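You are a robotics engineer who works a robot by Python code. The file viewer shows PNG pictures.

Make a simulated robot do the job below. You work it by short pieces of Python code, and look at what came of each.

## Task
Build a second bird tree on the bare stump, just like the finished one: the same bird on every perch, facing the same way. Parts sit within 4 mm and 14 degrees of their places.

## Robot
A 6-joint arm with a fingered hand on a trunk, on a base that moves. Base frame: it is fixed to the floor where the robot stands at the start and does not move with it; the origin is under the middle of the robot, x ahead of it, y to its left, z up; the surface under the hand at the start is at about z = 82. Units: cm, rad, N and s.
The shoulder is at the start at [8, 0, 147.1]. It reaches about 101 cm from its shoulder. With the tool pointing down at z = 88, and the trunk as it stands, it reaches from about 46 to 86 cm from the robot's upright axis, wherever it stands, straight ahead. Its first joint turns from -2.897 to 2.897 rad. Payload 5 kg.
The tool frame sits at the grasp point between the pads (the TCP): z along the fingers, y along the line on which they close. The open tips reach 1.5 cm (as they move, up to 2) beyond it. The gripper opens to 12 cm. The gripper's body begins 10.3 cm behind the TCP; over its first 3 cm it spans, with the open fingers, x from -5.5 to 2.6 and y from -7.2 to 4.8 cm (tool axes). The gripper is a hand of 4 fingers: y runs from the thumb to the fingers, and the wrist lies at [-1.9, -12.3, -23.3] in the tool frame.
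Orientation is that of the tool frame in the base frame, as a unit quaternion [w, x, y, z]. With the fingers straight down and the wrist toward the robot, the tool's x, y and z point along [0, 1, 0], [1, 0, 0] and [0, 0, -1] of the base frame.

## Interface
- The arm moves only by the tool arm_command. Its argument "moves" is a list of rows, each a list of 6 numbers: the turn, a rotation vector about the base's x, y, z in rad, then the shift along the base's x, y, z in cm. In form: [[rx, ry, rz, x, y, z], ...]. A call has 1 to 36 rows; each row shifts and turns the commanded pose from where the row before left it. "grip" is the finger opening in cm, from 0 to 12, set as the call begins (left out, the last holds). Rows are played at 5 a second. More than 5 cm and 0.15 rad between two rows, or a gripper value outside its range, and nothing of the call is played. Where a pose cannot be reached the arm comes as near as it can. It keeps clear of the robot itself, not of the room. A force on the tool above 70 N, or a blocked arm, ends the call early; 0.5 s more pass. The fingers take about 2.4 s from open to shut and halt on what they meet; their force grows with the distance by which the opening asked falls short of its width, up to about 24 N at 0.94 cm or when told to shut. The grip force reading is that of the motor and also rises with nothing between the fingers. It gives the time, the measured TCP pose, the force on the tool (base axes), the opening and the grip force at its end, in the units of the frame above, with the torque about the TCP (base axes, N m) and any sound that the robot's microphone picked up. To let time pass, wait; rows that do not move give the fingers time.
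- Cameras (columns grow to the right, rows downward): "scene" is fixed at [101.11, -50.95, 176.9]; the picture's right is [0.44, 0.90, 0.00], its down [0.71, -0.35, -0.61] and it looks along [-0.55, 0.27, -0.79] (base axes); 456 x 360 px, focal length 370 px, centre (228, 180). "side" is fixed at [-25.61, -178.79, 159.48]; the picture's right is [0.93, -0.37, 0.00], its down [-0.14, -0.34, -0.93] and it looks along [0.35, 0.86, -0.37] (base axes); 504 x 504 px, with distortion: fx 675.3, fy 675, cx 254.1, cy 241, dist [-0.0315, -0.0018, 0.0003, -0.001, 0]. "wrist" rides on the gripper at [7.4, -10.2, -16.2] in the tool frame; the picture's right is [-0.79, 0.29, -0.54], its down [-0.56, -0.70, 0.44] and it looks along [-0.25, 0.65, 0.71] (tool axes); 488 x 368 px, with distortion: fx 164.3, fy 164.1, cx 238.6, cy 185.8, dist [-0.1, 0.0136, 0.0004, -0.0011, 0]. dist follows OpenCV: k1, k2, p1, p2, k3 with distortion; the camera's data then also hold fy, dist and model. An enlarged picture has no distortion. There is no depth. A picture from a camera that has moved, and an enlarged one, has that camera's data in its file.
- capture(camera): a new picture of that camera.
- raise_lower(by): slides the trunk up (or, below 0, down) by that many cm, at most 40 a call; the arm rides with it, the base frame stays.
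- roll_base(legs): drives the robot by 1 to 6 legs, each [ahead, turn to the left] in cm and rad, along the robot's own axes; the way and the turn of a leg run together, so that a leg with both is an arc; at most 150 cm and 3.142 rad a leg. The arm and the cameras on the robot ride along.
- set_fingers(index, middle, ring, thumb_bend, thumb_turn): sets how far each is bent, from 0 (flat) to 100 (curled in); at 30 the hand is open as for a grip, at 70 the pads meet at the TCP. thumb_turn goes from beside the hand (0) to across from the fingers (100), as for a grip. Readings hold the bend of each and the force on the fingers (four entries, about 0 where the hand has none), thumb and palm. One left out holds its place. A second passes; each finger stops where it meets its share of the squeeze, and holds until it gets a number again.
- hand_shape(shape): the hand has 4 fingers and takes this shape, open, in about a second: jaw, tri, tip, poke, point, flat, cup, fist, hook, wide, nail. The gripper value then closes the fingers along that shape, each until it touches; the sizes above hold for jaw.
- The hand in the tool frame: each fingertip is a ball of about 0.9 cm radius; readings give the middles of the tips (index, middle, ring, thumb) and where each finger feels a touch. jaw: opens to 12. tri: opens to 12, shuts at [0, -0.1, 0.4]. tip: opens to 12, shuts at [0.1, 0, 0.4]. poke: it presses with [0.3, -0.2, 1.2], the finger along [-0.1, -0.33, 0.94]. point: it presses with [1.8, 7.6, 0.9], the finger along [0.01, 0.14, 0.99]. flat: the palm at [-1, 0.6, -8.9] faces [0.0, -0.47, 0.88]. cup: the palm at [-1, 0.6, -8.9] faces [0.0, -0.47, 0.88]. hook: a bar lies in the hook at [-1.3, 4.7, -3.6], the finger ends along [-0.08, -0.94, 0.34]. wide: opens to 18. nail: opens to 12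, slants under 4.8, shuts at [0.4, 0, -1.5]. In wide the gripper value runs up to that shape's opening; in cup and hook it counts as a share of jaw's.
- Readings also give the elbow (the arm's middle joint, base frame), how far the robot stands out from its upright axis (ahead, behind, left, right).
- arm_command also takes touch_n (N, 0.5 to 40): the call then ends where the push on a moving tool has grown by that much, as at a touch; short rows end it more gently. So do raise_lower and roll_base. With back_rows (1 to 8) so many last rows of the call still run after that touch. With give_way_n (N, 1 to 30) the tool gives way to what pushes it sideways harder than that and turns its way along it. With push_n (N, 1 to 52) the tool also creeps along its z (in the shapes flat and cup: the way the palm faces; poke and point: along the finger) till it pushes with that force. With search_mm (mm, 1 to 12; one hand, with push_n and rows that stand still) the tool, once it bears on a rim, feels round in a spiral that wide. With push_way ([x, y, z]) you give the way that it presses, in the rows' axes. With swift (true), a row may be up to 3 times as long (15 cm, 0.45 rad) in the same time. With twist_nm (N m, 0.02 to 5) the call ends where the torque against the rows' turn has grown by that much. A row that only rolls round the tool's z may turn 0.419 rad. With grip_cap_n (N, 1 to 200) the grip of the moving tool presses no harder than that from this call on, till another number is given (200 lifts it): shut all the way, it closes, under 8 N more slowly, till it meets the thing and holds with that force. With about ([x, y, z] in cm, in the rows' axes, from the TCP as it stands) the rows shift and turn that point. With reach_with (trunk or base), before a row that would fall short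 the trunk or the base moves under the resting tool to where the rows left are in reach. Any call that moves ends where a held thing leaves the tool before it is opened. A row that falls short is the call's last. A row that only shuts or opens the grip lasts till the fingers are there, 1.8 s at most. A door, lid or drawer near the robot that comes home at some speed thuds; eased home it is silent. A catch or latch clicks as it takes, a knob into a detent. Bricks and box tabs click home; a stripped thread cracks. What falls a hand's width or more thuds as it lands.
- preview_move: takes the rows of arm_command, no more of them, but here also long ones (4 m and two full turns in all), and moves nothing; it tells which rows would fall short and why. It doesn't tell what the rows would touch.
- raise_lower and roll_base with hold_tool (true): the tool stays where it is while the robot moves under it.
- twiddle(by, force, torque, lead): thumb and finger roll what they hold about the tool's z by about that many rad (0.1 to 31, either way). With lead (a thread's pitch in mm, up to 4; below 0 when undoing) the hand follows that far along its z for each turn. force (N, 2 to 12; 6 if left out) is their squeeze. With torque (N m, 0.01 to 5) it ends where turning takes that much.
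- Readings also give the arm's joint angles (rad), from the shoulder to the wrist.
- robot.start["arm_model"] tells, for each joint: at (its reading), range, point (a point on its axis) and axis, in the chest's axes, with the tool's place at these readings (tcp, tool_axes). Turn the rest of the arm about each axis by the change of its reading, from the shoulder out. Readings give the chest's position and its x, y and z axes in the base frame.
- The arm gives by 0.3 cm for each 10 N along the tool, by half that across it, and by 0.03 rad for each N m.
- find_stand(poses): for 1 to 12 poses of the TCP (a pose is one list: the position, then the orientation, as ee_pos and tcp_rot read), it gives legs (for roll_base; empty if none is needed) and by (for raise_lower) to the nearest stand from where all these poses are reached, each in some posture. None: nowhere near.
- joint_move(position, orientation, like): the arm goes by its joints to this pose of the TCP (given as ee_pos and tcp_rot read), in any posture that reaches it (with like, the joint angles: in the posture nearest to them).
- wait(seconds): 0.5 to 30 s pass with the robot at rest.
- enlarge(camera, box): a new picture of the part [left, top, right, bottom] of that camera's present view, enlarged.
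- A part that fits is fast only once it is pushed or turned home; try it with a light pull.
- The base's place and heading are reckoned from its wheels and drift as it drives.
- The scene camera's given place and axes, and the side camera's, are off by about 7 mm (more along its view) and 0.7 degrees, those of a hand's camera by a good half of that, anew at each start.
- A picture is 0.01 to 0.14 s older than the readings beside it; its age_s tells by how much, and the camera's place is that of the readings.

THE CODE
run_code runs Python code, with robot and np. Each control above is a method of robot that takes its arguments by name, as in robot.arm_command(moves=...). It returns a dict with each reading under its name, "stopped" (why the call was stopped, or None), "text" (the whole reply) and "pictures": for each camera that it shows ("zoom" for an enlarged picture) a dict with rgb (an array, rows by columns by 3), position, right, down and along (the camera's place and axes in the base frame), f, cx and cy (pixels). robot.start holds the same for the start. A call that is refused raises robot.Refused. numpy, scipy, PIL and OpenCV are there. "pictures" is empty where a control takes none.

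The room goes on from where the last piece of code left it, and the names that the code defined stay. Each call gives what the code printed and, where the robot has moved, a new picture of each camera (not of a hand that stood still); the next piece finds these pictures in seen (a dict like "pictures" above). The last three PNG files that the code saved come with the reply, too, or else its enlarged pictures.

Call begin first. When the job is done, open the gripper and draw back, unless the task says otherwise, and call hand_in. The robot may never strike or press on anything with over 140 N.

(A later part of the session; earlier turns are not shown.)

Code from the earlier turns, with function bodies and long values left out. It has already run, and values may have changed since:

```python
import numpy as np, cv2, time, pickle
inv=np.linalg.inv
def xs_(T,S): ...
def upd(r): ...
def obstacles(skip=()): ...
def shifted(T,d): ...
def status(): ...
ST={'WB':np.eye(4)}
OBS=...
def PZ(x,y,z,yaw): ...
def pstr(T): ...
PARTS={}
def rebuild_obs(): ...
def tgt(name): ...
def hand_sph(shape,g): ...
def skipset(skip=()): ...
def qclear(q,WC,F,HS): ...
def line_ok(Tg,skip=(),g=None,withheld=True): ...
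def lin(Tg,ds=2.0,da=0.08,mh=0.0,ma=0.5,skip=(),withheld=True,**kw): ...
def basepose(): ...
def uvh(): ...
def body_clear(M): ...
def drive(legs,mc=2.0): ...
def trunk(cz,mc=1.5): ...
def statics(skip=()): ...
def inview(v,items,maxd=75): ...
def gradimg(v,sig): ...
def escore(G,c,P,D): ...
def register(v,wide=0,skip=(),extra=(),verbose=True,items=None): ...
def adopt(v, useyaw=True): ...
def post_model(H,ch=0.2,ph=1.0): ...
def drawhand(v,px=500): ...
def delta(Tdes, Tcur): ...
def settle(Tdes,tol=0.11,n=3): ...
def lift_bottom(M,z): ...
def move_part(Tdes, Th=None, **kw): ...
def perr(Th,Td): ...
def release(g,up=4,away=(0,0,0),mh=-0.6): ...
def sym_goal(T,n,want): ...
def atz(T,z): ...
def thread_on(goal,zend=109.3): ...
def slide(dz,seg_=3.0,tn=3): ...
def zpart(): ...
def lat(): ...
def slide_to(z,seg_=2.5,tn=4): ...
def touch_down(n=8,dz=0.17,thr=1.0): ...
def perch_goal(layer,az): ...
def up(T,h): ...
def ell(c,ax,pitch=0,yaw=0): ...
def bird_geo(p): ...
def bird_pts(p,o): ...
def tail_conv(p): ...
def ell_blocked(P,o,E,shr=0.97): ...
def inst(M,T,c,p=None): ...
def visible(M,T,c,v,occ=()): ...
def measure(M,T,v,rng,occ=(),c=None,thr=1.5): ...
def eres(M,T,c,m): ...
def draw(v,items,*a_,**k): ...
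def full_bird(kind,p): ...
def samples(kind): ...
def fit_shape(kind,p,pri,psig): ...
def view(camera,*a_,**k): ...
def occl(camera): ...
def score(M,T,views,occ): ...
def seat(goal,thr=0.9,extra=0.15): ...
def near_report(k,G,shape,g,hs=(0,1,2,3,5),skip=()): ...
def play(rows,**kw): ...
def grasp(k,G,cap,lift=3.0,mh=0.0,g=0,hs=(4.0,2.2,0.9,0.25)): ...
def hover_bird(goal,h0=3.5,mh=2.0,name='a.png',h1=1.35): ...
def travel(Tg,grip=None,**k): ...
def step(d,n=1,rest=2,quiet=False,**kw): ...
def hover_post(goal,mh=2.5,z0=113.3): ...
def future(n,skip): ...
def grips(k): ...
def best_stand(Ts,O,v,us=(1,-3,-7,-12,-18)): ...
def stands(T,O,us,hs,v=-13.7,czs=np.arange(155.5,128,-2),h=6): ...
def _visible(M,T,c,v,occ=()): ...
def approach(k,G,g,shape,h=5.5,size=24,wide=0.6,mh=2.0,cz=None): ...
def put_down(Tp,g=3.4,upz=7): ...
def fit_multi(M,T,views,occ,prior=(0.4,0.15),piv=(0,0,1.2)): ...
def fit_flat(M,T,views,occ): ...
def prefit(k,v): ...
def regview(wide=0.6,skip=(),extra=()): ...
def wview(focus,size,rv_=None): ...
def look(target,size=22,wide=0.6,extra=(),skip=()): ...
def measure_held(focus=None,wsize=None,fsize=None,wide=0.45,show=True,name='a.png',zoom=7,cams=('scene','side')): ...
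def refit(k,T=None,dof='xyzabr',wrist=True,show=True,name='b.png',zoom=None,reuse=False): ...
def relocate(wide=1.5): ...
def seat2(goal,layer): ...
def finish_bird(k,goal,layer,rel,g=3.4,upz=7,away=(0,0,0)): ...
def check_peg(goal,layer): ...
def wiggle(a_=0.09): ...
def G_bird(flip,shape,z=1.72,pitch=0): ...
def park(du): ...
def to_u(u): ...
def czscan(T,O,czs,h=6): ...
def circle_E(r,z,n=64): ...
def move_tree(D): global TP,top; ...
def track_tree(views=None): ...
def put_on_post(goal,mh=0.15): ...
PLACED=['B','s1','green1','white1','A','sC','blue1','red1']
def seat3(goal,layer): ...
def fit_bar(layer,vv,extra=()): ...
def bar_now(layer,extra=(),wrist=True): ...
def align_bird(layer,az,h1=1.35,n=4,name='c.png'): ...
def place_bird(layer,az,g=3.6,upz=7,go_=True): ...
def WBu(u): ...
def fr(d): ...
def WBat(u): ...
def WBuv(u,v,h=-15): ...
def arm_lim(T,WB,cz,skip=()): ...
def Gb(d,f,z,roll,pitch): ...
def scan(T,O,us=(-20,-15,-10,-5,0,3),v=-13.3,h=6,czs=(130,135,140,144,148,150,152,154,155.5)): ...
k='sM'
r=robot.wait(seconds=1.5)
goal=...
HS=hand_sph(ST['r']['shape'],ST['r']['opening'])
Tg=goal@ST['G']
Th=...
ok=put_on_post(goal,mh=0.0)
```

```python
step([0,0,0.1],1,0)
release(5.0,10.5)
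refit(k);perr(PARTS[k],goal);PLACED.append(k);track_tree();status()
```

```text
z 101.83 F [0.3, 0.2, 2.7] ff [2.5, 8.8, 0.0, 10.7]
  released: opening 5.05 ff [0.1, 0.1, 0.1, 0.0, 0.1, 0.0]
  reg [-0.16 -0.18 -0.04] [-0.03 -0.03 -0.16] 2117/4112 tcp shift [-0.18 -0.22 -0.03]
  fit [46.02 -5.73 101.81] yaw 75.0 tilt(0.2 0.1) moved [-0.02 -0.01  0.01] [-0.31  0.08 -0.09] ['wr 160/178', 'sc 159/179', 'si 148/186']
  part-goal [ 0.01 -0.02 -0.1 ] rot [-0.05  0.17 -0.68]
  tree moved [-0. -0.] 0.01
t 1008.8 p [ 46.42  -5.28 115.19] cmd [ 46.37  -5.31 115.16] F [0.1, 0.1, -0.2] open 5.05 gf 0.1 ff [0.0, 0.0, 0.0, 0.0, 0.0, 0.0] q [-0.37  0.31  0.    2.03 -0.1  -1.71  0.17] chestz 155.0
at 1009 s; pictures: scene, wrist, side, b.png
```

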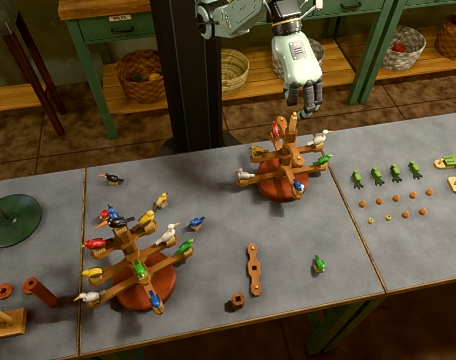

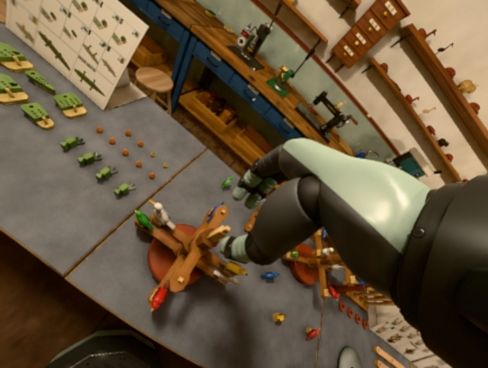

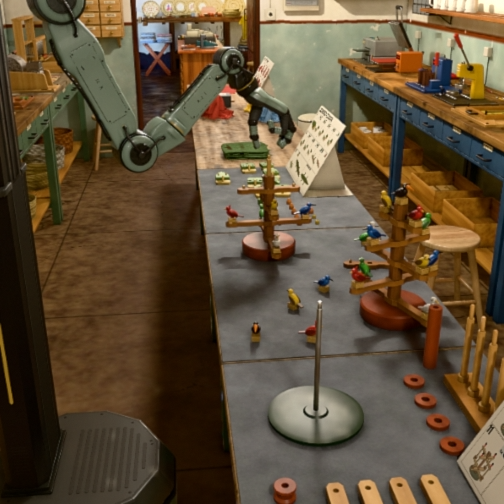

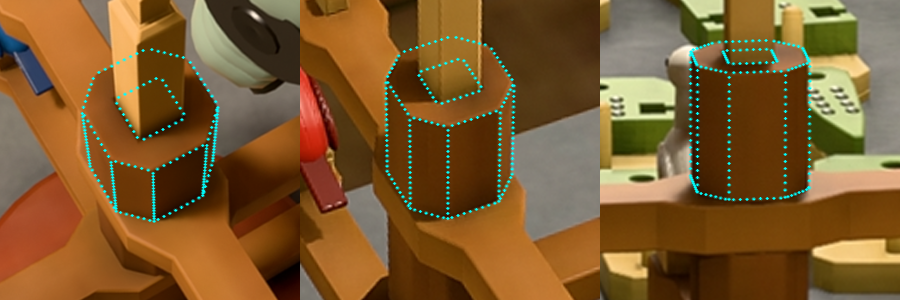

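```python
def place_report(k,gl,G,shape,g):
    sv=PARTS[k].copy();PARTS[k]=gl;rebuild_obs();r_=fr(near_report(k,G,shape,g));PARTS[k]=sv;rebuild_obs();return r_
for k,key in (('green2',(3,0)),('blue2',(3,180))):
  O=obstacles((k,))
  for f in (0,1):
    for sh in ('tri','jaw'):
        G=G_bird(f,sh);print(k,f,sh,pstr(PARTS[k]@G),fr(near_report(k,G,sh,3.3)),scan(PARTS[k]@G,O,us=(-15,-10,-5,-2,0,2,3.5)))
        print('     place',place_report(k,tgt(key),G,sh,3.6),scan(tgt(key)@G,O,us=(-28,-24,-20,-15,-10,-5,0),h=7))
```

```text
green2 0 tri [75.55 -11.80 83.54] yaw -18.8 tilt(0.0 0.0) {'green2': 0.46} [None, None, None, None, None, None, None]
     place {'C': 1.18, 'green2': 0.61} [None, None, None, None, None, None, None]
green2 0 jaw [75.67 -11.84 83.54] yaw -18.8 tilt(0.0 0.0) {'green2': 0.47} [None, None, None, None, None, None, None]
     place {'C': 1.18, 'green2': 0.62} [None, None, None, None, None, None, None]
green2 1 tri [75.55 -11.80 83.54] yaw 161.2 tilt(0.0 0.0) {'green2': 0.31} [None, None, None, None, (0, 130, 3.1, 0.4), (2, 135, 4.6, 0.44), (3.5, 140, 7.4, 0.5)]
     place {'C': 1.12, 'green2': 0.31} [None, (-24, 148, 11.2, 0.35), (-20, 155.5, 11.2, 0.36), (-15, 155.5, 11.2, 0.25), (-10, 155.5, 11.2, 0.17), (-5, 155.5, 11.2, 0.11), (0, 155.5, 11.2, 0.06)]
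green2 1 jaw [75.42 -11.75 83.54] yaw 161.2 tilt(0.0 0.0) {'green2': 0.46} [None, None, None, None, (0, 130, 2.8, 0.39), (2, 135, 4.4, 0.43), (3.5, 140, 7.2, 0.51)]
     place {'C': 1.11, 'green2': 0.61} [None, (-24, 148, 11.2, 0.35), (-20, 155.5, 11.2, 0.36), (-15, 155.5, 11.2, 0.24), (-10, 155.5, 11.2, 0.16), (-5, 155.5, 11.2, 0.11), (0, 155.5, 11.2, 0.06)]
blue2 0 tri [49.05 -36.37 83.54] yaw -69.5 tilt(0.0 0.0) {'blue2': 0.46} [None, None, None, None, (0, 154, 6.7, 0.05), (2, 155.5, 6.7, 0.06), None]
     place {'C': 1.18, 'blue2': 0.61} [(-28, 155.5, 9.4, 0.22), (-24, 155.5, 9.4, 0.16), (-20, 155.5, 9.4, 0.11), (-15, 155.5, 9.4, 0.06), None, None, None]
blue2 0 jaw [49.10 -36.49 83.54] yaw -69.5 tilt(0.0 0.0) {'blue2': 0.47} [None, None, None, (-2, 152, 6.6, 0.04), (0, 154, 6.6, 0.06), (2, 155.5, 6.6, 0.06), None]
     place {'C': 1.18, 'blue2': 0.62} [(-28, 155.5, 9.4, 0.21), (-24, 155.5, 9.4, 0.15), (-20, 155.5, 9.4, 0.11), (-15, 155.5, 9.4, 0.06), None, None, None]
blue2 1 tri [49.05 -36.37 83.54] yaw 110.5 tilt(0.0 0.0) {'blue2': -0.44} [(-15, 154, 10.2, 0.41), (-10, 155.5, 10.2, 0.76), (-5, 155.5, 10.2, 0.78), (-2, 155.5, 10.2, 0.74), (0, 155.5, 10.2, 0.72), (2, 155.5, 10.2, 0.7), (3.5, 155.5, 10.2, 0.69)]
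     place {'C': 1.12, 'blue2': -0.44} [None, None, None, None, None, None, None]
blue2 1 jaw [49.01 -36.25 83.54] yaw 110.5 tilt(0.0 0.0) {'blue2': 0.46} [(-15, 154, 10.2, 0.43), (-10, 155.5, 10.2, 0.76), (-5, 155.5, 10.2, 0.78), (-2, 155.5, 10.2, 0.74), (0, 155.5, 10.2, 0.72), (2, 155.5, 10.2, 0.7), (3.5, 155.5, 10.2, 0.69)]
     place {'C': 1.12, 'blue2': 0.61} [None, None, None, None, None, None, None]
at 1009 s; pictures: none, as the robot has not moved
```

```python
to_u(3.3)
k='green2';G=G_bird(1,'jaw');O=obstacles((k,))
czscan(PARTS[k]@G,O,[134,136,138,140,142])
v=approach(k,G,3.3,'jaw',h=6,cz=139)
prefit(k,v);status()
```

```text
plan ends: arm 18.5 27.9 hand 3.4 21.6 self 10.5 11.4
  path nodes 2 rows 12 min clear [19.21  4.02]
  drove: clear 14.2 stopped None uvh [  3.14 -13.43 -14.89]
  reg [ 0.06 -0.18  0.12] [ 0.02  0.1  -0.14] 2033/3647 tcp shift [ 0.01 -0.19  0.1 ]
  uvh [  3.21 -13.47 -15.03]
[(134, (2.4, 0.38, 0.81, 13.9)), (136, (3.9, 0.42, 0.73, 13.8)), (138, (5.7, 0.47, 0.64, 13.8)), (140, (7.5, 0.47, 0.51, 13.9)), (142, None)]
  plan ends: arm 20.1 16.9 hand 14.3 17.2 self 11.3 16.8
  path nodes 2 rows 26 min clear [16.61 14.65]
  reg [-0.06  0.04  0.01] [-0.07  0.12  0.12] 774/1037 tcp shift [-0.11  0.04 -0.02]
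  true-cmd [-0.14  0.03 -0.13] [-0.05  0.21  0.35]
  descent clearance (arm, hand, self, joint) [ 6.55 10.07 16.9   0.52] to part 0.62
  fit [75.51 -11.83 81.82] yaw -18.7 tilt(0.0 0.0) moved [-0.04 -0.04  0.  ] [0.   0.   0.09] ['wr 158/205', 'sc 150/244', 'si 181/292']
  wrist score 0.61
t 1030.8 p [ 75.27 -11.7   89.4 ] cmd [ 75.3  -11.69  89.51] F [0.4, -0.2, 0.5] open 3.38 gf 0.0 ff [0.0, 0.1, 0.0, 0.1, 0.1, 0.1] q [-0.14  0.81  0.    0.83  0.63 -1.52 -1.36] chestz 138.9
at 1031 s; pictures: scene, wrist, side, b.png
```

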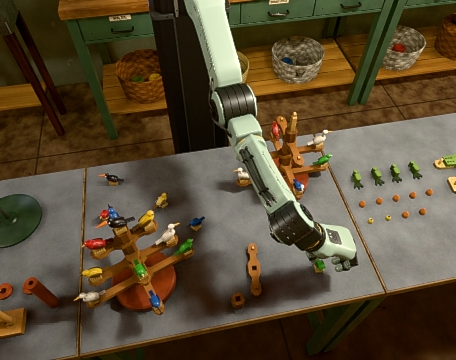

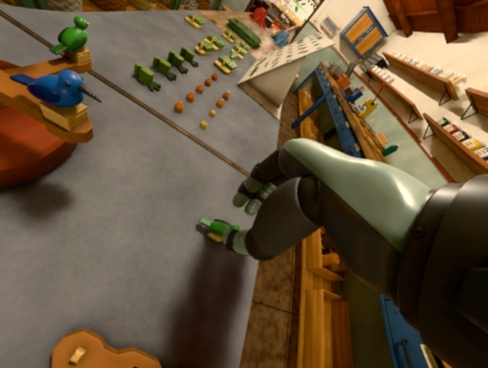

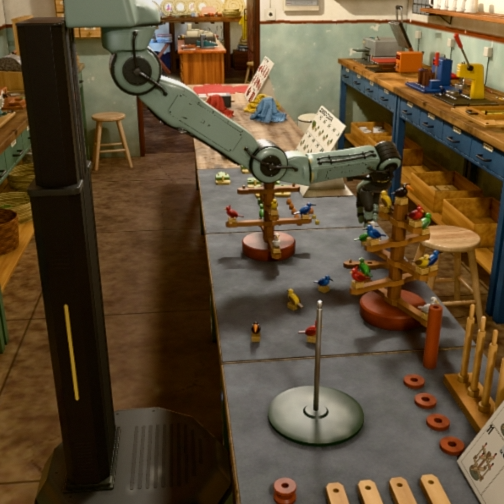

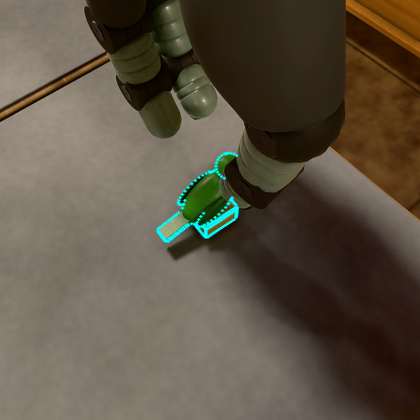

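```python
grasp(k,G,8,lift=4)
trunk(155.5);status()
Th=measure_held();print(pstr(Th),pstr(inv(ST['G'])))
```

```text
at grip [-0.12 -0.09  0.02] [0.1, 0.0, 0.0, 0.1, 0.1, 0.0]
  closed 1.71 7.6 [3.9, 2.5, 0.1, 0.0, 6.1, 0.0] [[0.81, 0.87, 0.38], [-1.16, 0.84, 0.54], None, [0.03, -1.1, 0.27]]
  lifted 1.71 [3.8, 2.4, 0.0, 0.0, 6.2, 0.0]
t 1042.7 p [ 75.46 -11.81 104.05] cmd [ 75.46 -11.81 104.05] F [-0.4, 0.1, 0.0] open 1.71 gf 8.0 ff [3.8, 2.4, 0.1, 0.0, 6.2, 0.0] q [-0.14  0.83  0.    0.76  0.64 -1.47 -1.4 ] chestz 155.4
  reg [ 0.06 -0.05 -0.08] [0.01 0.04 0.16] 1306/1881 tcp shift [ 0.02 -0.02 -0.09]
  scores [0.57 0.54 0.48 0.43 0.42] 7
  fit [75.49 -11.94 102.33] yaw -20.3 tilt(0.8 0.3) moved [-0.  0.  0.] [0.09 0.01 0.1 ] ['wr 124/145', 'sc 108/142', 'si 130/196']
[75.49 -11.94 102.33] yaw -20.3 tilt(0.8 0.3) [-0.05 -0.10 1.63] yaw -178.1 tilt(-0.5 0.6)
at 1043 s; pictures: scene, wrist, side, a.png
```

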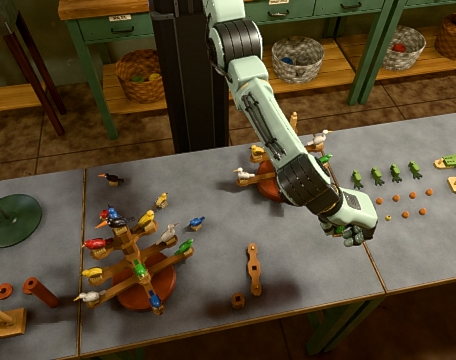

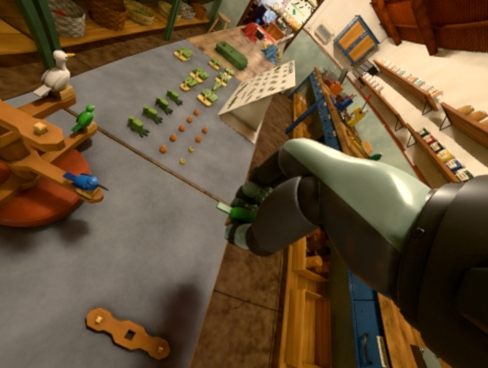

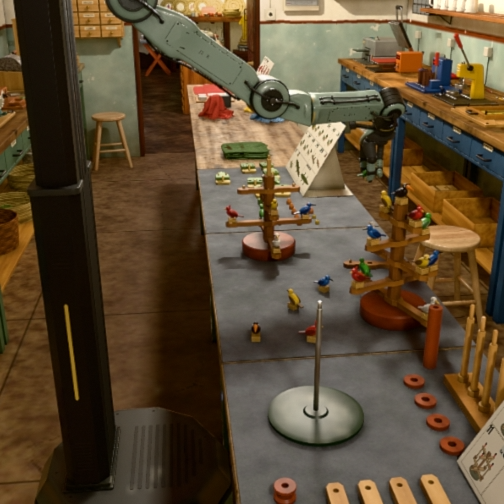

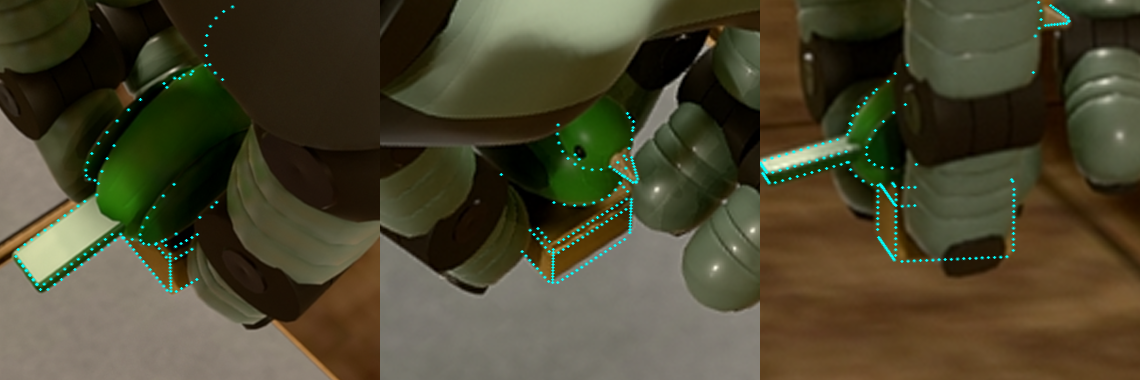

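```python
to_u(-17)
place_bird(3,0,g=3.6,upz=7,go_=True);status()
```

```text
plan ends: arm 17.1 20.5 hand 14.6 13.0 self 16.9 11.2
  path nodes 2 rows 27 min clear [16.96 12.9 ]
  drove: clear 13.4 stopped None uvh [-16.63 -13.19 -14.86]
  reg [-0.39 -0.13  0.04] [0.03 0.09 0.04] 2587/4787 tcp shift [-0.41 -0.12  0.02]
  uvh [-17.   -13.45 -14.82]
  tree moved [-0. -0.] 0.01
  plan ends: arm 28.1 13.5 hand 21.6 2.6 self 11.3 16.4
  path nodes 2 rows 24 min clear [13.49  2.59]
  reg [ 0.04  0.08 -0.08] [0.03 0.05 0.12] 1618/2289 tcp shift [ 0.01  0.11 -0.08]
  scores [0.53 0.52 0.52 0.49 0.48] 7
  fit [53.35 -7.53 105.17] yaw -12.8 tilt(-1.0 1.3) moved [-0.   -0.02  0.  ] [-0.33  0.17 -0.2 ] ['wr 106/136', 'sc 131/196', 'si 115/169']
  fit [45.99 -5.72 100.37] yaw 166.7 tilt(0.1 0.5) moved [-0.02 -0.01 -0.04] [-0.19  0.01  0.33] ['wr 278/325', 'sc 163/216', 'si 226/341']
  part-goal [ 0.25 -0.14  3.39] rot [-0.77 -1.11  0.51]
  seat clearance [11.09  0.29 16.41  0.38]
  reg [0.01 0.01 0.01] [0.03 0.11 0.03] 1629/2163 tcp shift [-0.02  0.03 -0.  ]
  scores [0.54 0.53 0.53 0.52 0.52] 7
  fit [53.11 -7.42 103.10] yaw -14.5 tilt(-0.6 0.6) moved [ 0.  0. -0.] [ 0.04 -0.05 -0.06] ['wr 114/130', 'sc 130/193', 'si 130/193']
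  fit [45.99 -5.72 100.37] yaw 166.8 tilt(0.2 0.4) moved [-0.02 -0.01 -0.04] [0.09 0.07 0.09] ['wr 245/286', 'sc 54/109', 'si 242/341']
  part-goal [ 0.01 -0.04  1.34] rot [-0.24 -0.74 -1.22]
  z 103.08 F [0.8, 0.4, -0.7] ff [4.4, 2.6, 0.1, 6.7]
  z 102.54 F [-0.28, -0.49, -0.03] ff [4.2, 2.6, 0.0, 6.7]
  z 102.28 F [-0.1, 0.51, -0.43] ff [4.2, 2.7, 0.0, 6.8]
  reg [ 0.02 -0.03 -0.09] [ 0.05  0.05 -0.05] 1575/2114 tcp shift [ 0.01 -0.03 -0.09]
  scores [0.52 0.52 0.52 0.5  0.44] 7
  fit [53.08 -7.39 102.20] yaw -13.9 tilt(1.1 1.8) moved [0. 0. 0.] [-0.   -0.02  0.01] ['wr 117/136', 'sc 133/184', 'si 104/187']
  fit [45.99 -5.71 100.37] yaw 167.0 tilt(0.1 0.4) moved [-0.03 -0.   -0.04] [ 0.   -0.03  0.28] ['wr 231/272', 'sc 37/80', 'si 221/317']
  peg moved [0.   0.04 0.  ] bird on peg frame [-0.01 -0.07  0.44] [-1.38  0.92 -0.96]
  z 102.04 F [-0.5, 0.22, -0.39] ff [4.3, 2.6, 0.1, 6.7]
  released: opening 3.46 ff [0.1, 0.0, 0.1, 0.1, 0.0, 0.0]
  reg [-0.09  0.03 -0.09] [-0.02  0.08 -0.01] 1495/2282 tcp shift [-0.11  0.02 -0.1 ]
  fit [45.99 -5.72 100.38] yaw 167.5 tilt(0.4 0.6) moved [-0.03 -0.02 -0.03] [-0.15  0.24  0.74] ['wr 245/292', 'sc 186/227', 'si 208/313']
  fit [53.12 -7.36 101.75] yaw -13.9 tilt(0.9 0.7) moved [-0.   -0.07  0.01] [-0.19  0.5  -1.38] ['wr 167/202', 'sc 210/285', 'si 203/293']
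  part-goal [-0.   -0.07  0.01] rot [-0.19  0.5  -1.38]
t 1068.8 p [ 52.99  -6.96 110.37] cmd [ 53.01  -7.07 110.48] F [-0.5, 0.1, 0.2] open 3.46 gf 0.0 ff [0.0, 0.1, 0.0, 0.0, 0.0, 0.1] q [-0.12  0.78  0.    1.03  0.67 -1.73 -1.36] chestz 155.4
at 1069 s; pictures: scene, wrist, side, c.png, a.png, b.png
```

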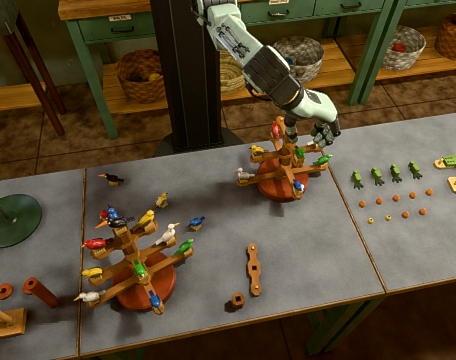

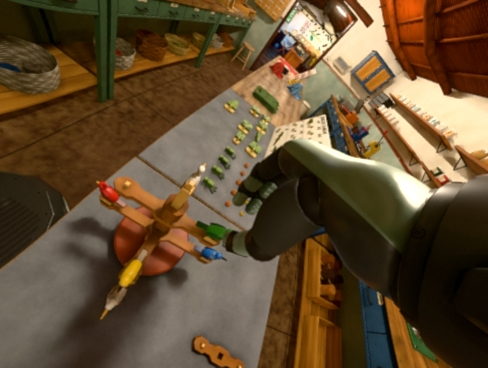

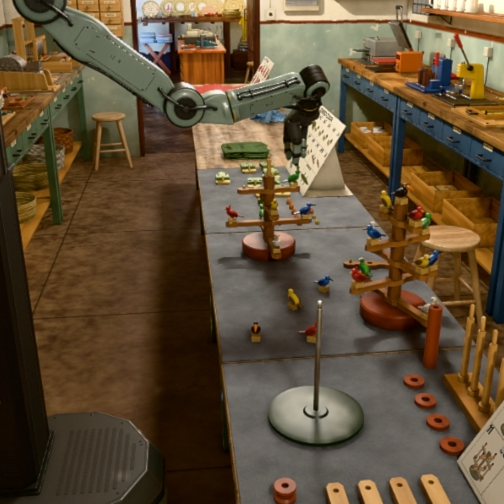

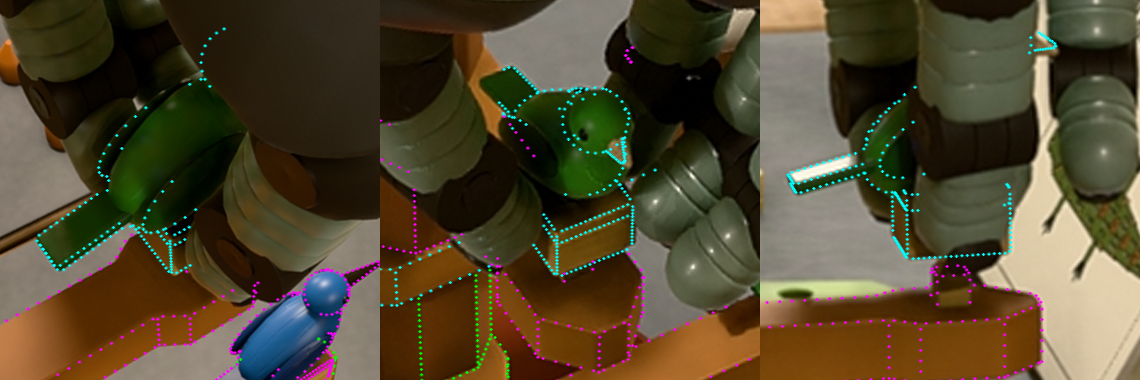

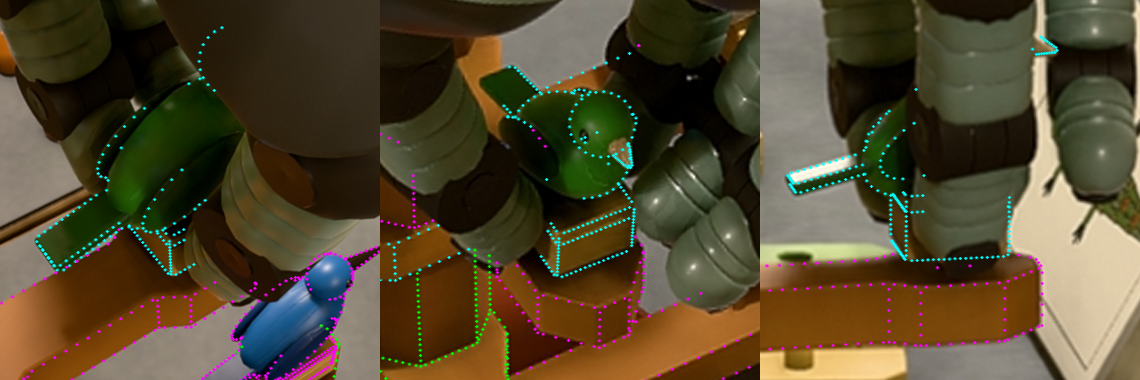

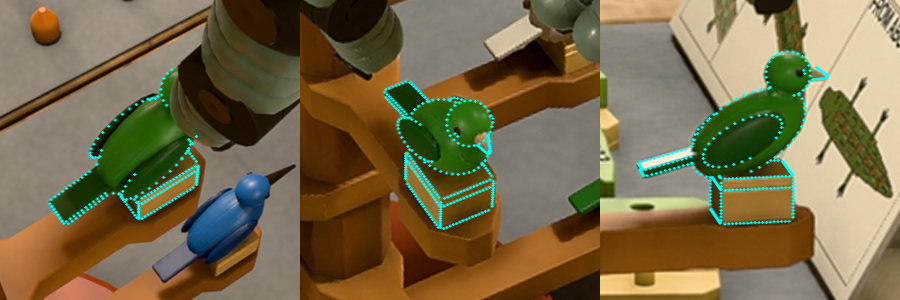

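```python
k='blue2';O=obstacles((k,));G1=G_bird(1,'jaw');G0=G_bird(0,'tri')
czscan(PARTS[k]@G1,O,[148,150,152,154,155.5])
for x,y in((32,-28),(36,-26),(40,-30),(44,-32),(30,-34)):
  for yaw in (-30,-15,0,150,165,180):
    Tp=PZ(x,y,81.82,yaw)
    a=scan(Tp@G1,O,us=(-17,));b=scan(Tp@G0,O,us=(-17,))
    if a[0] and b[0]: print(x,y,yaw,a,b,place_report(k,Tp,G1,'jaw',3.4),place_report(k,Tp,G0,'tri',3.4))
```

```text
[(148, (10.2, 0.71, 0.75, 11.0)), (150, (10.2, 0.58, 0.62, 11.1)), (152, (10.2, 0.37, 0.4, 11.3)), (154, None), (155.5, None)]
32 -28 -30 [(-17, 155.5, 10.2, 0.39)] [(-17, 155.5, 3.9, 0.22)] {'blue2': 0.51} {'blue2': 0.51}
32 -28 -15 [(-17, 155.5, 10.2, 0.29)] [(-17, 155.5, 6.5, 0.34)] {'blue2': 0.51} {'blue2': 0.51, 'yellow1': 0.18}
32 -28 0 [(-17, 155.5, 10.1, 0.2)] [(-17, 155.5, 8.3, 0.48)] {'blue2': 0.51} {'blue2': 0.51}
32 -28 150 [(-17, 155.5, 3.8, 0.22)] [(-17, 155.5, 10.2, 0.39)] {'blue2': 0.51} {'blue2': 0.51}
32 -28 165 [(-17, 155.5, 6.4, 0.34)] [(-17, 155.5, 10.2, 0.29)] {'blue2': 0.51, 'yellow1': 0.15} {'blue2': 0.51}
32 -28 180 [(-17, 155.5, 8.2, 0.48)] [(-17, 155.5, 10.1, 0.21)] {'blue2': 0.51, 'yellow1': 1.4} {'blue2': 0.51}
36 -26 -30 [(-17, 155.5, 10.2, 0.46)] [(-17, 155.5, 0.3, 0.24)] {'white1': 0.83, 'blue2': 0.51} {'blue2': 0.51, 'yellow1': 0.86}
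36 -26 -15 [(-17, 155.5, 10.2, 0.36)] [(-17, 155.5, 2.6, 0.34)] {'B': 1.36, 'white1': 0.44, 'blue2': 0.51} {'blue2': 0.51, 'yellow1': -0.72}
36 -26 0 [(-17, 154, 10.1, 0.24)] [(-17, 155.5, 4.7, 0.47)] {'blue2': 0.51} {'E': 0.34, 'blue2': 0.51, 'yellow1': -2.6}
36 -26 150 [(-17, 155.5, 0.2, 0.24)] [(-17, 155.5, 10.2, 0.46)] {'blue2': 0.51, 'yellow1': 0.88} {'blue2': 0.51}
36 -26 165 [(-17, 155.5, 2.4, 0.34)] [(-17, 155.5, 10.2, 0.36)] {'blue2': 0.51, 'yellow1': -0.63} {'blue2': 0.51}
36 -26 180 [(-17, 155.5, 4.7, 0.47)] [(-17, 154, 10.1, 0.25)] {'E': 0.32, 'blue2': 0.51, 'yellow1': -2.66} {'white1': 1.48, 'blue2': 0.51}
40 -30 -30 [(-17, 155.5, 10.2, 0.35)] [(-17, 154, 0.1, 0.31)] {'blue2': 0.51} {'blue2': 0.51, 'yellow1': 1.14}
40 -30 -15 [(-17, 150, 10.2, 0.3)] [(-17, 155.5, 0.5, 0.44)] {'blue2': 0.51} {'blue2': 0.51}
40 -30 0 [(-17, 148, 9.8, 0.19)] [(-17, 155.5, 2.4, 0.56)] {'blue2': 0.51} {'blue2': 0.51}
40 -30 150 [(-17, 154, 0.1, 0.31)] [(-17, 155.5, 10.2, 0.32)] {'blue2': 0.51, 'yellow1': 1.19} {'blue2': 0.51}
40 -30 165 [(-17, 155.5, 0.5, 0.44)] [(-17, 150, 10.2, 0.31)] {'blue2': 0.51} {'blue2': 0.51}
40 -30 180 [(-17, 155.5, 2.3, 0.56)] [(-17, 144, 9.5, 0.08)] {'blue2': 0.51} {'blue2': 0.51}
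44 -32 -30 [(-17, 150, 10.0, 0.31)] [(-17, 148, 2.5, 0.25)] {'blue2': 0.51} {'blue2': 0.51}
44 -32 -15 [(-17, 144, 7.6, 0.26)] [(-17, 148, 0.6, 0.33)] {'blue2': 0.51} {'blue2': 0.51}
44 -32 0 [(-17, 140, 6.1, 0.11)] [(-17, 155.5, 0.7, 0.6)] {'blue2': 0.51} {'blue2': 0.51}
44 -32 150 [(-17, 148, 2.6, 0.25)] [(-17, 148, 9.9, 0.43)] {'blue2': 0.51} {'blue2': 0.51}
44 -32 165 [(-17, 148, 0.7, 0.33)] [(-17, 144, 7.5, 0.26)] {'blue2': 0.51} {'blue2': 0.51}
44 -32 180 [(-17, 155.5, 0.7, 0.59)] [(-17, 140, 6.1, 0.11)] {'blue2': 0.51} {'blue2': 0.51}
30 -34 -30 [(-17, 155.5, 10.2, 0.35)] [(-17, 155.5, 6.3, 0.28)] {'blue2': 0.51} {'blue2': 0.51}
30 -34 -15 [(-17, 155.5, 10.1, 0.26)] [(-17, 155.5, 8.8, 0.41)] {'blue2': 0.51} {'blue2': 0.51}
30 -34 0 [(-17, 155.5, 10.1, 0.19)] [(-17, 155.5, 10.1, 0.57)] {'blue2': 0.51} {'blue2': 0.51}
30 -34 150 [(-17, 155.5, 6.2, 0.28)] [(-17, 155.5, 10.2, 0.35)] {'blue2': 0.51} {'blue2': 0.51}
30 -34 165 [(-17, 155.5, 8.7, 0.42)] [(-17, 155.5, 10.1, 0.26)] {'blue2': 0.51} {'blue2': 0.51}
30 -34 180 [(-17, 155.5, 10.1, 0.57)] [(-17, 155.5, 10.1, 0.19)] {'blue2': 0.51} {'blue2': 0.51}
at 1069 s; pictures: none, as the robot has not moved
```

```python
G=G1
v=approach(k,G,3.3,'jaw',h=6,cz=150)
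prefit(k,v);status()
```

```text
plan ends: arm 16.3 12.3 hand 3.5 4.1 self 16.6 14.2
  path nodes 3 rows 17 min clear [11.59  3.09]
  reg [-0.03 -0.14  0.05] [ 0.11  0.03 -0.06] 995/1443 tcp shift [-0.04 -0.13  0.04]
  true-cmd [-0.05 -0.11  0.02] [ 0.25 -0.18 -0.18]
  descent clearance (arm, hand, self, joint) [10.85  1.51 14.25  0.57] to part 0.62
  fit [49.05 -36.38 81.82] yaw -69.7 tilt(0.0 0.0) moved [-0.01 -0.01  0.  ] [ 0.    0.   -0.17] ['wr 163/198', 'sc 18/22', 'si 223/270']
  wrist score 0.58
t 1076.9 p [ 48.97 -36.36  89.5 ] cmd [ 48.98 -36.37  89.52] F [0.2, -0.3, -0.2] open 3.33 gf 0.2 ff [0.1, 0.1, 0.1, 0.0, 0.0, 0.1] q [ 0.3   0.59  0.    0.93  0.56 -1.15 -1.06] chestz 150.2
at 1077 s; pictures: scene, wrist, side, b.png
```

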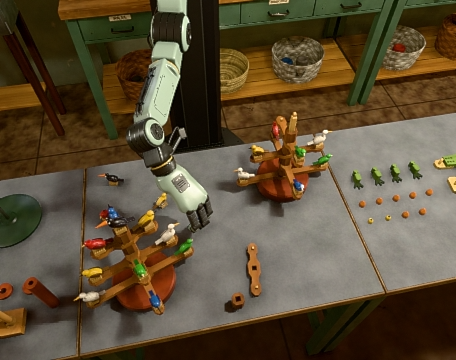

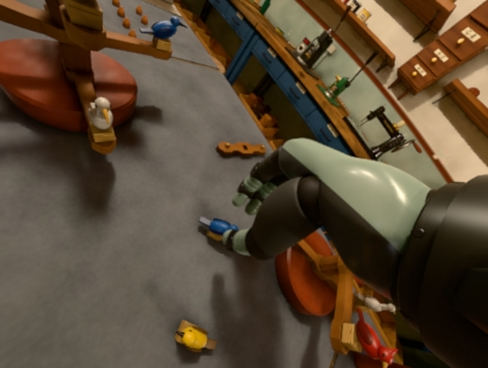

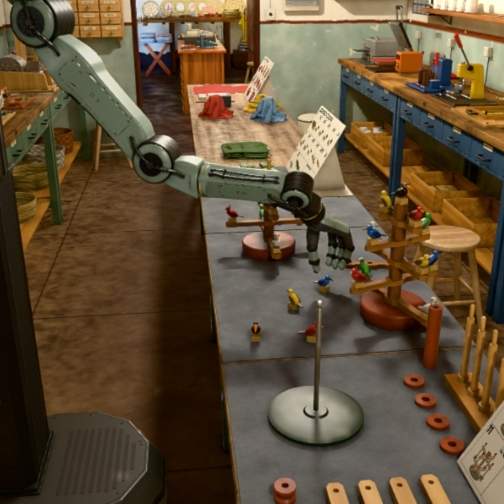

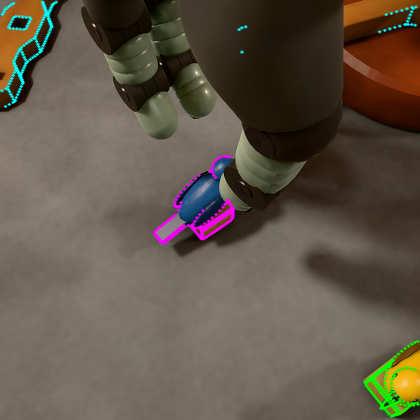

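```python
grasp(k,G,8,lift=4)
trunk(155.5);status()
Th=measure_held();print(pstr(Th),pstr(inv(ST['G'])))
Tp=PZ(30,-34,81.82,-22);czscan(Tp@ST['G'],obstacles((k,)),[152,155.5]);czscan(Tp@G0,obstacles((k,)),[152,155.5])
```

```text
at grip [-0.07 -0.09 -0.04] [0.0, 0.1, 0.0, 0.0, 1.0, 0.0]
  raised [0.12 0.13 0.09] [0.0, 0.1, 0.0, 0.1, 0.0, 0.0]
  closed 1.5 8.1 [4.7, 3.2, 0.1, 0.0, 7.7, 0.0] [[0.83, 1.03, 0.5], [-1.34, 0.94, 0.5], None, [0.01, -1.11, 0.32]]
  lifted 1.5 [4.7, 3.1, 0.0, 0.1, 7.7, 0.0]
t 1087.9 p [ 49.01 -36.42  92.99] cmd [ 49.01 -36.42  92.99] F [0.3, -0.3, 0.2] open 1.5 gf 7.6 ff [4.7, 3.0, 0.0, 0.0, 7.7, 0.0] q [ 0.3   0.6   0.    0.86  0.57 -1.11 -1.09] chestz 155.1
  reg [-0.07 -0.03  0.03] [0.01 0.09 0.05] 1346/1963 tcp shift [-0.1  -0.01  0.01]
  scores [0.65 0.59 0.54 0.48 0.47] 7
  fit [48.98 -36.42 91.13] yaw -70.5 tilt(2.0 0.5) moved [ 0.  0. -0.] [-0.07 -0.05 -0.05] ['wr 128/149', 'sc 3/3', 'si 137/171']
[48.98 -36.42 91.13] yaw -70.5 tilt(2.0 0.5) [-0.01 0.07 1.87] yaw -179.2 tilt(-0.1 2.0)
[(152, (10.0, 0.19, 0.94, 8.4)), (155.5, (10.0, 0.28, 0.74, 8.6))]
[(152, (7.4, 0.27, 1.28, 6.2)), (155.5, (7.5, 0.35, 1.14, 6.2))]
at 1088 s; pictures: scene, wrist, side, a.png
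```

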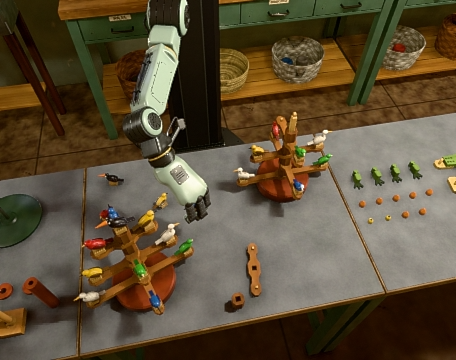

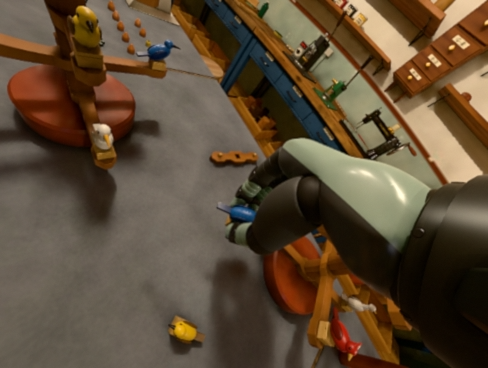

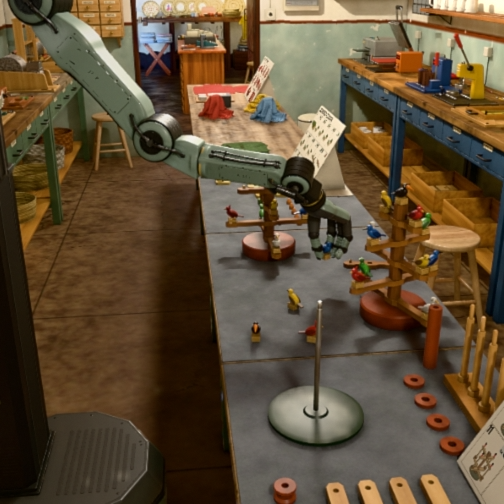

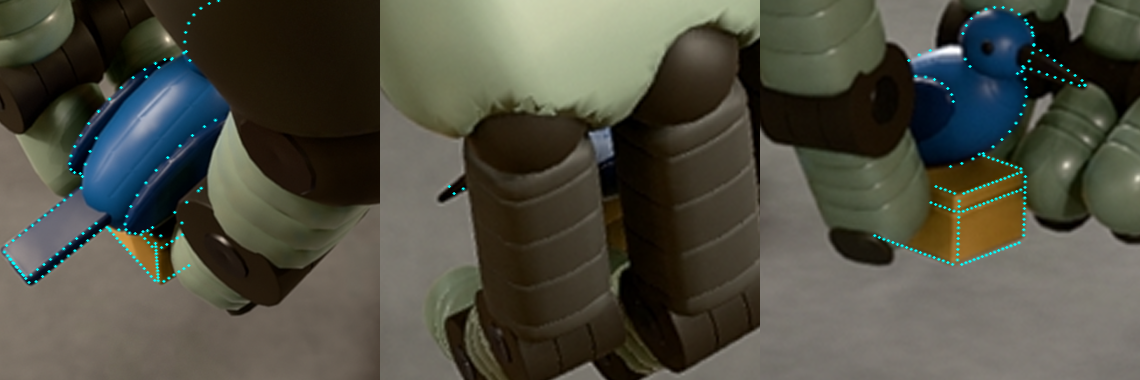

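```python
put_down(Tp);status();print(pstr(PARTS[k]))
```

```text
plan ends: arm 12.0 15.0 hand 3.7 2.9 self 14.3 11.9
  path nodes 2 rows 10 min clear [12.06  2.68]
  reg [-0.05 -0.01 -0.02] [0.02 0.01 0.11] 414/534 tcp shift [-0.07  0.02 -0.01]
  scores [0.55 0.55 0.55 0.54 0.54] 7
  fit [29.94 -34.08 84.85] yaw -21.9 tilt(-0.5 0.7) moved [-0.   -0.01  0.  ] [-0.16  0.05 -0.1 ] ['wr 118/149', 'sc 125/184', 'si 169/224']
  part-goal [-0.06 -0.08  3.03] rot [-0.74 -0.55  0.06]
  clearance [11.95  5.9  12.11  0.38]
  z 82.20 F [-0.11, 0.39, -0.23] ff [4.1, 3.3, 0.1, 7.4]
  z 82.03 F [-0.16, 0.08, -0.02] ff [4.2, 3.1, 0.1, 7.4]
  z 81.80 F [-0.12, -0.18, -0.1] ff [4.2, 3.2, 0.0, 7.5]
  z 81.70 F [-0.09, 0.09, 0.2] ff [4.1, 3.2, 0.0, 7.7]
  z 81.68 F [-0.31, 0.33, 3.14] ff [4.4, 3.5, 0.1, 9.9]
  released: opening 3.43 ff [0.0, 0.0, 0.0, 0.0, 5.2, 0.0]
  reg [-0.07  0.06 -0.13] [-0.06 -0.07 -0.02] 667/1051 tcp shift [-0.05  0.04 -0.12]
  flat fit [30.03 -33.76 81.82] yaw -21.5 tilt(0.0 0.0) moved [0.03 0.24] 0.5 score 0.59
  part-goal [0.03 0.24 0.  ] rot [0.   0.   0.48]
t 1102.1 p [ 29.88 -33.88  90.38] cmd [ 29.9  -33.94  90.49] F [0.1, 0.2, 0.5] open 3.34 gf 0.1 ff [0.0, 0.1, 0.0, 0.0, 0.1, 0.0] q [ 0.48  0.42  0.    1.07  0.64 -1.75 -1.91] chestz 155.3
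[30.03 -33.76 81.82] yaw -21.5 tilt(0.0 0.0)
at 1102 s; pictures: scene, wrist, side, c.png
```

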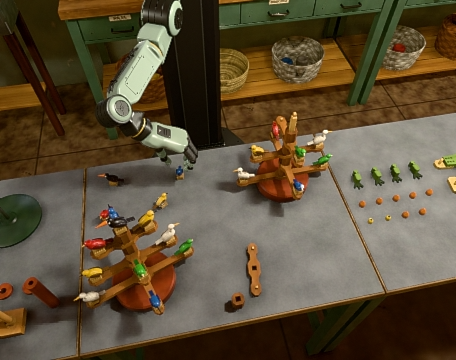

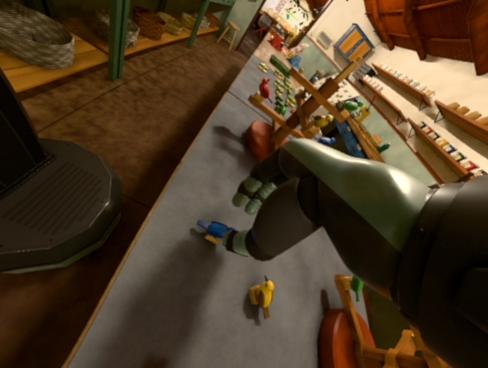

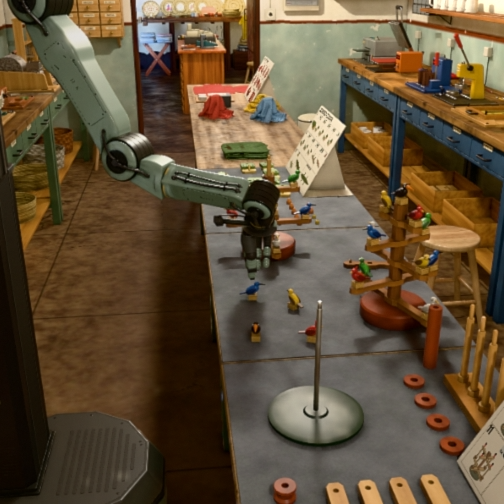

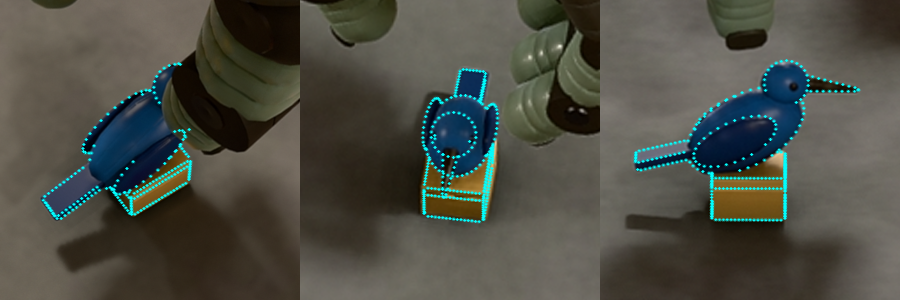

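```python
G=G0
print(scan(PARTS[k]@G,obstacles((k,)),us=(-28,-26,-24,-22)));print(scan(tgt((3,180))@G,obstacles((k,)),us=(-28,-26,-24,-22),h=7))
to_u(-26)
czscan(PARTS[k]@G,obstacles((k,)),[150,152,155.5])
v=approach(k,G,3.3,'tri',h=6)
prefit(k,v);status()
```

```text
[(-28, 154, 7.7, 0.46), (-26, 155.5, 7.7, 0.46), (-24, 155.5, 7.7, 0.43), (-22, 155.5, 7.6, 0.4)]
[(-28, 155.5, 9.4, 0.22), (-26, 155.5, 9.4, 0.18), (-24, 155.5, 9.4, 0.16), (-22, 155.5, 9.4, 0.13)]
  plan ends: arm 18.6 28.1 hand 3.2 21.7 self 11.7 11.3
  path nodes 2 rows 22 min clear [18.47  4.07]
  drove: clear 21.5 stopped None uvh [-25.67 -13.15 -15.05]
  reg [-0.12  0.01  0.13] [ 0.1  -0.07  0.03] 2482/4723 tcp shift [-0.09  0.05  0.13]
  uvh [-25.77 -13.15 -15.02]
[(150, (7.5, 0.32, 0.96, 9.5)), (152, (7.5, 0.37, 0.86, 9.6)), (155.5, (7.7, 0.46, 0.63, 9.9))]
  plan ends: arm 28.0 15.0 hand 23.3 8.0 self 11.2 12.5
  path nodes 2 rows 20 min clear [15.    8.05]
  reg [ 0.05 -0.11 -0.04] [ 0.   -0.14 -0.01] 881/1323 tcp shift [ 0.09 -0.11 -0.07]
  true-cmd [ 0.1  -0.01  0.07] [-0.08 -0.2  -0.09]
  descent clearance (arm, hand, self, joint) [ 7.71  6.19 12.92  0.47] to part 0.62
  fit [30.03 -33.75 81.82] yaw -21.8 tilt(0.0 0.0) moved [-0.01  0.01  0.  ] [ 0.    0.   -0.26] ['wr 200/225', 'sc 192/290', 'si 268/303']
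  wrist score 0.61
t 1122.4 p [ 30.16 -33.71  89.71] cmd [ 30.15 -33.81  89.58] F [-0.4, -0.5, 0.2] open 3.45 gf 0.0 ff [0.0, 0.1, 0.0, 0.0, 0.1, 0.1] q [-0.02  0.47  0.    0.99 -0.64 -1.56  1.75] chestz 155.3
at 1122 s; pictures: scene, wrist, side, b.png
```

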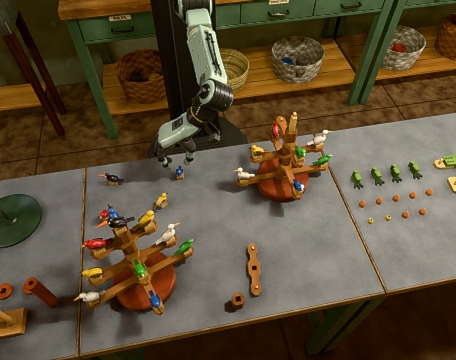

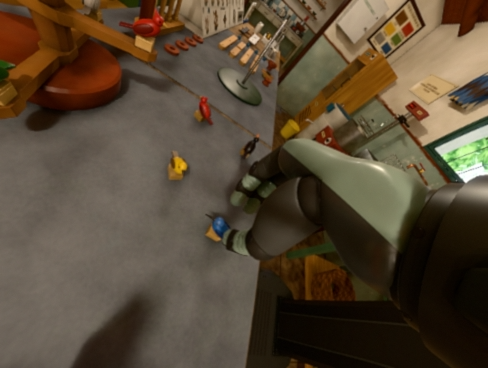

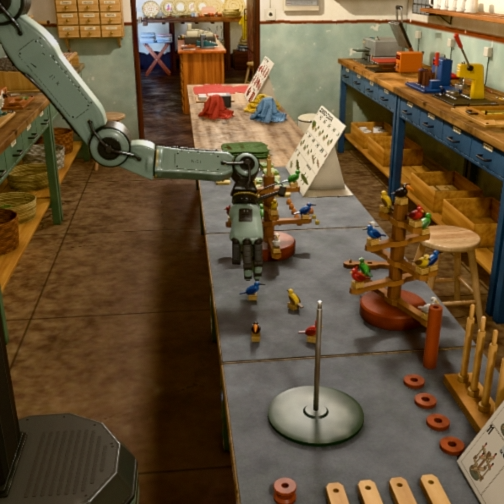

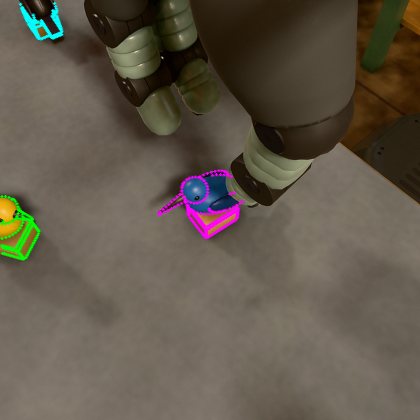

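```python
grasp(k,G,8,lift=5)
status()
Th=measure_held();print(pstr(Th),pstr(inv(ST['G'])))
print(scan(tgt((3,180))@ST['G'],obstacles((k,)),us=(-25.8,),h=7))
```

```text
at grip [ 0.07 -0.12  0.01] [0.0, 0.0, 0.1, 0.0, 0.1, 0.1]
  closed 1.95 8.2 [3.1, 2.8, 0.0, 0.0, 5.8, 0.0] [[1.11, 1.01, 0.36], [-1.04, 0.94, 0.45], None, [-0.02, -1.0, 0.28]]
  lifted 1.88 [3.4, 2.7, 0.0, 0.0, 6.0, 0.0]
t 1132.1 p [ 29.94 -33.81  88.43] cmd [ 30.03 -33.82  88.53] F [-0.7, 0.6, 0.2] open 1.88 gf 8.1 ff [3.4, 2.7, 0.0, 0.0, 6.0, 0.0] q [-0.02  0.47  0.    0.95 -0.64 -1.52  1.77] chestz 155.3
  reg [-0.13  0.04  0.07] [-0.04 -0.19 -0.06] 626/1013 tcp shift [-0.08  0.04  0.04]
  scores [0.56 0.56 0.51 0.45 0.45] 7
  fit [29.96 -33.72 86.81] yaw -22.2 tilt(-0.6 -3.3) moved [ 0.  0. -0.] [0.04 0.06 0.05] ['wr 165/179', 'sc 146/240', 'si 51/60']
[29.96 -33.72 86.81] yaw -22.2 tilt(-0.6 -3.3) [0.07 -0.10 1.66] yaw 0.5 tilt(1.0 3.3)
[(-25.8, 155.5, 9.4, 0.19)]
at 1132 s; pictures: scene, wrist, side, a.png
```

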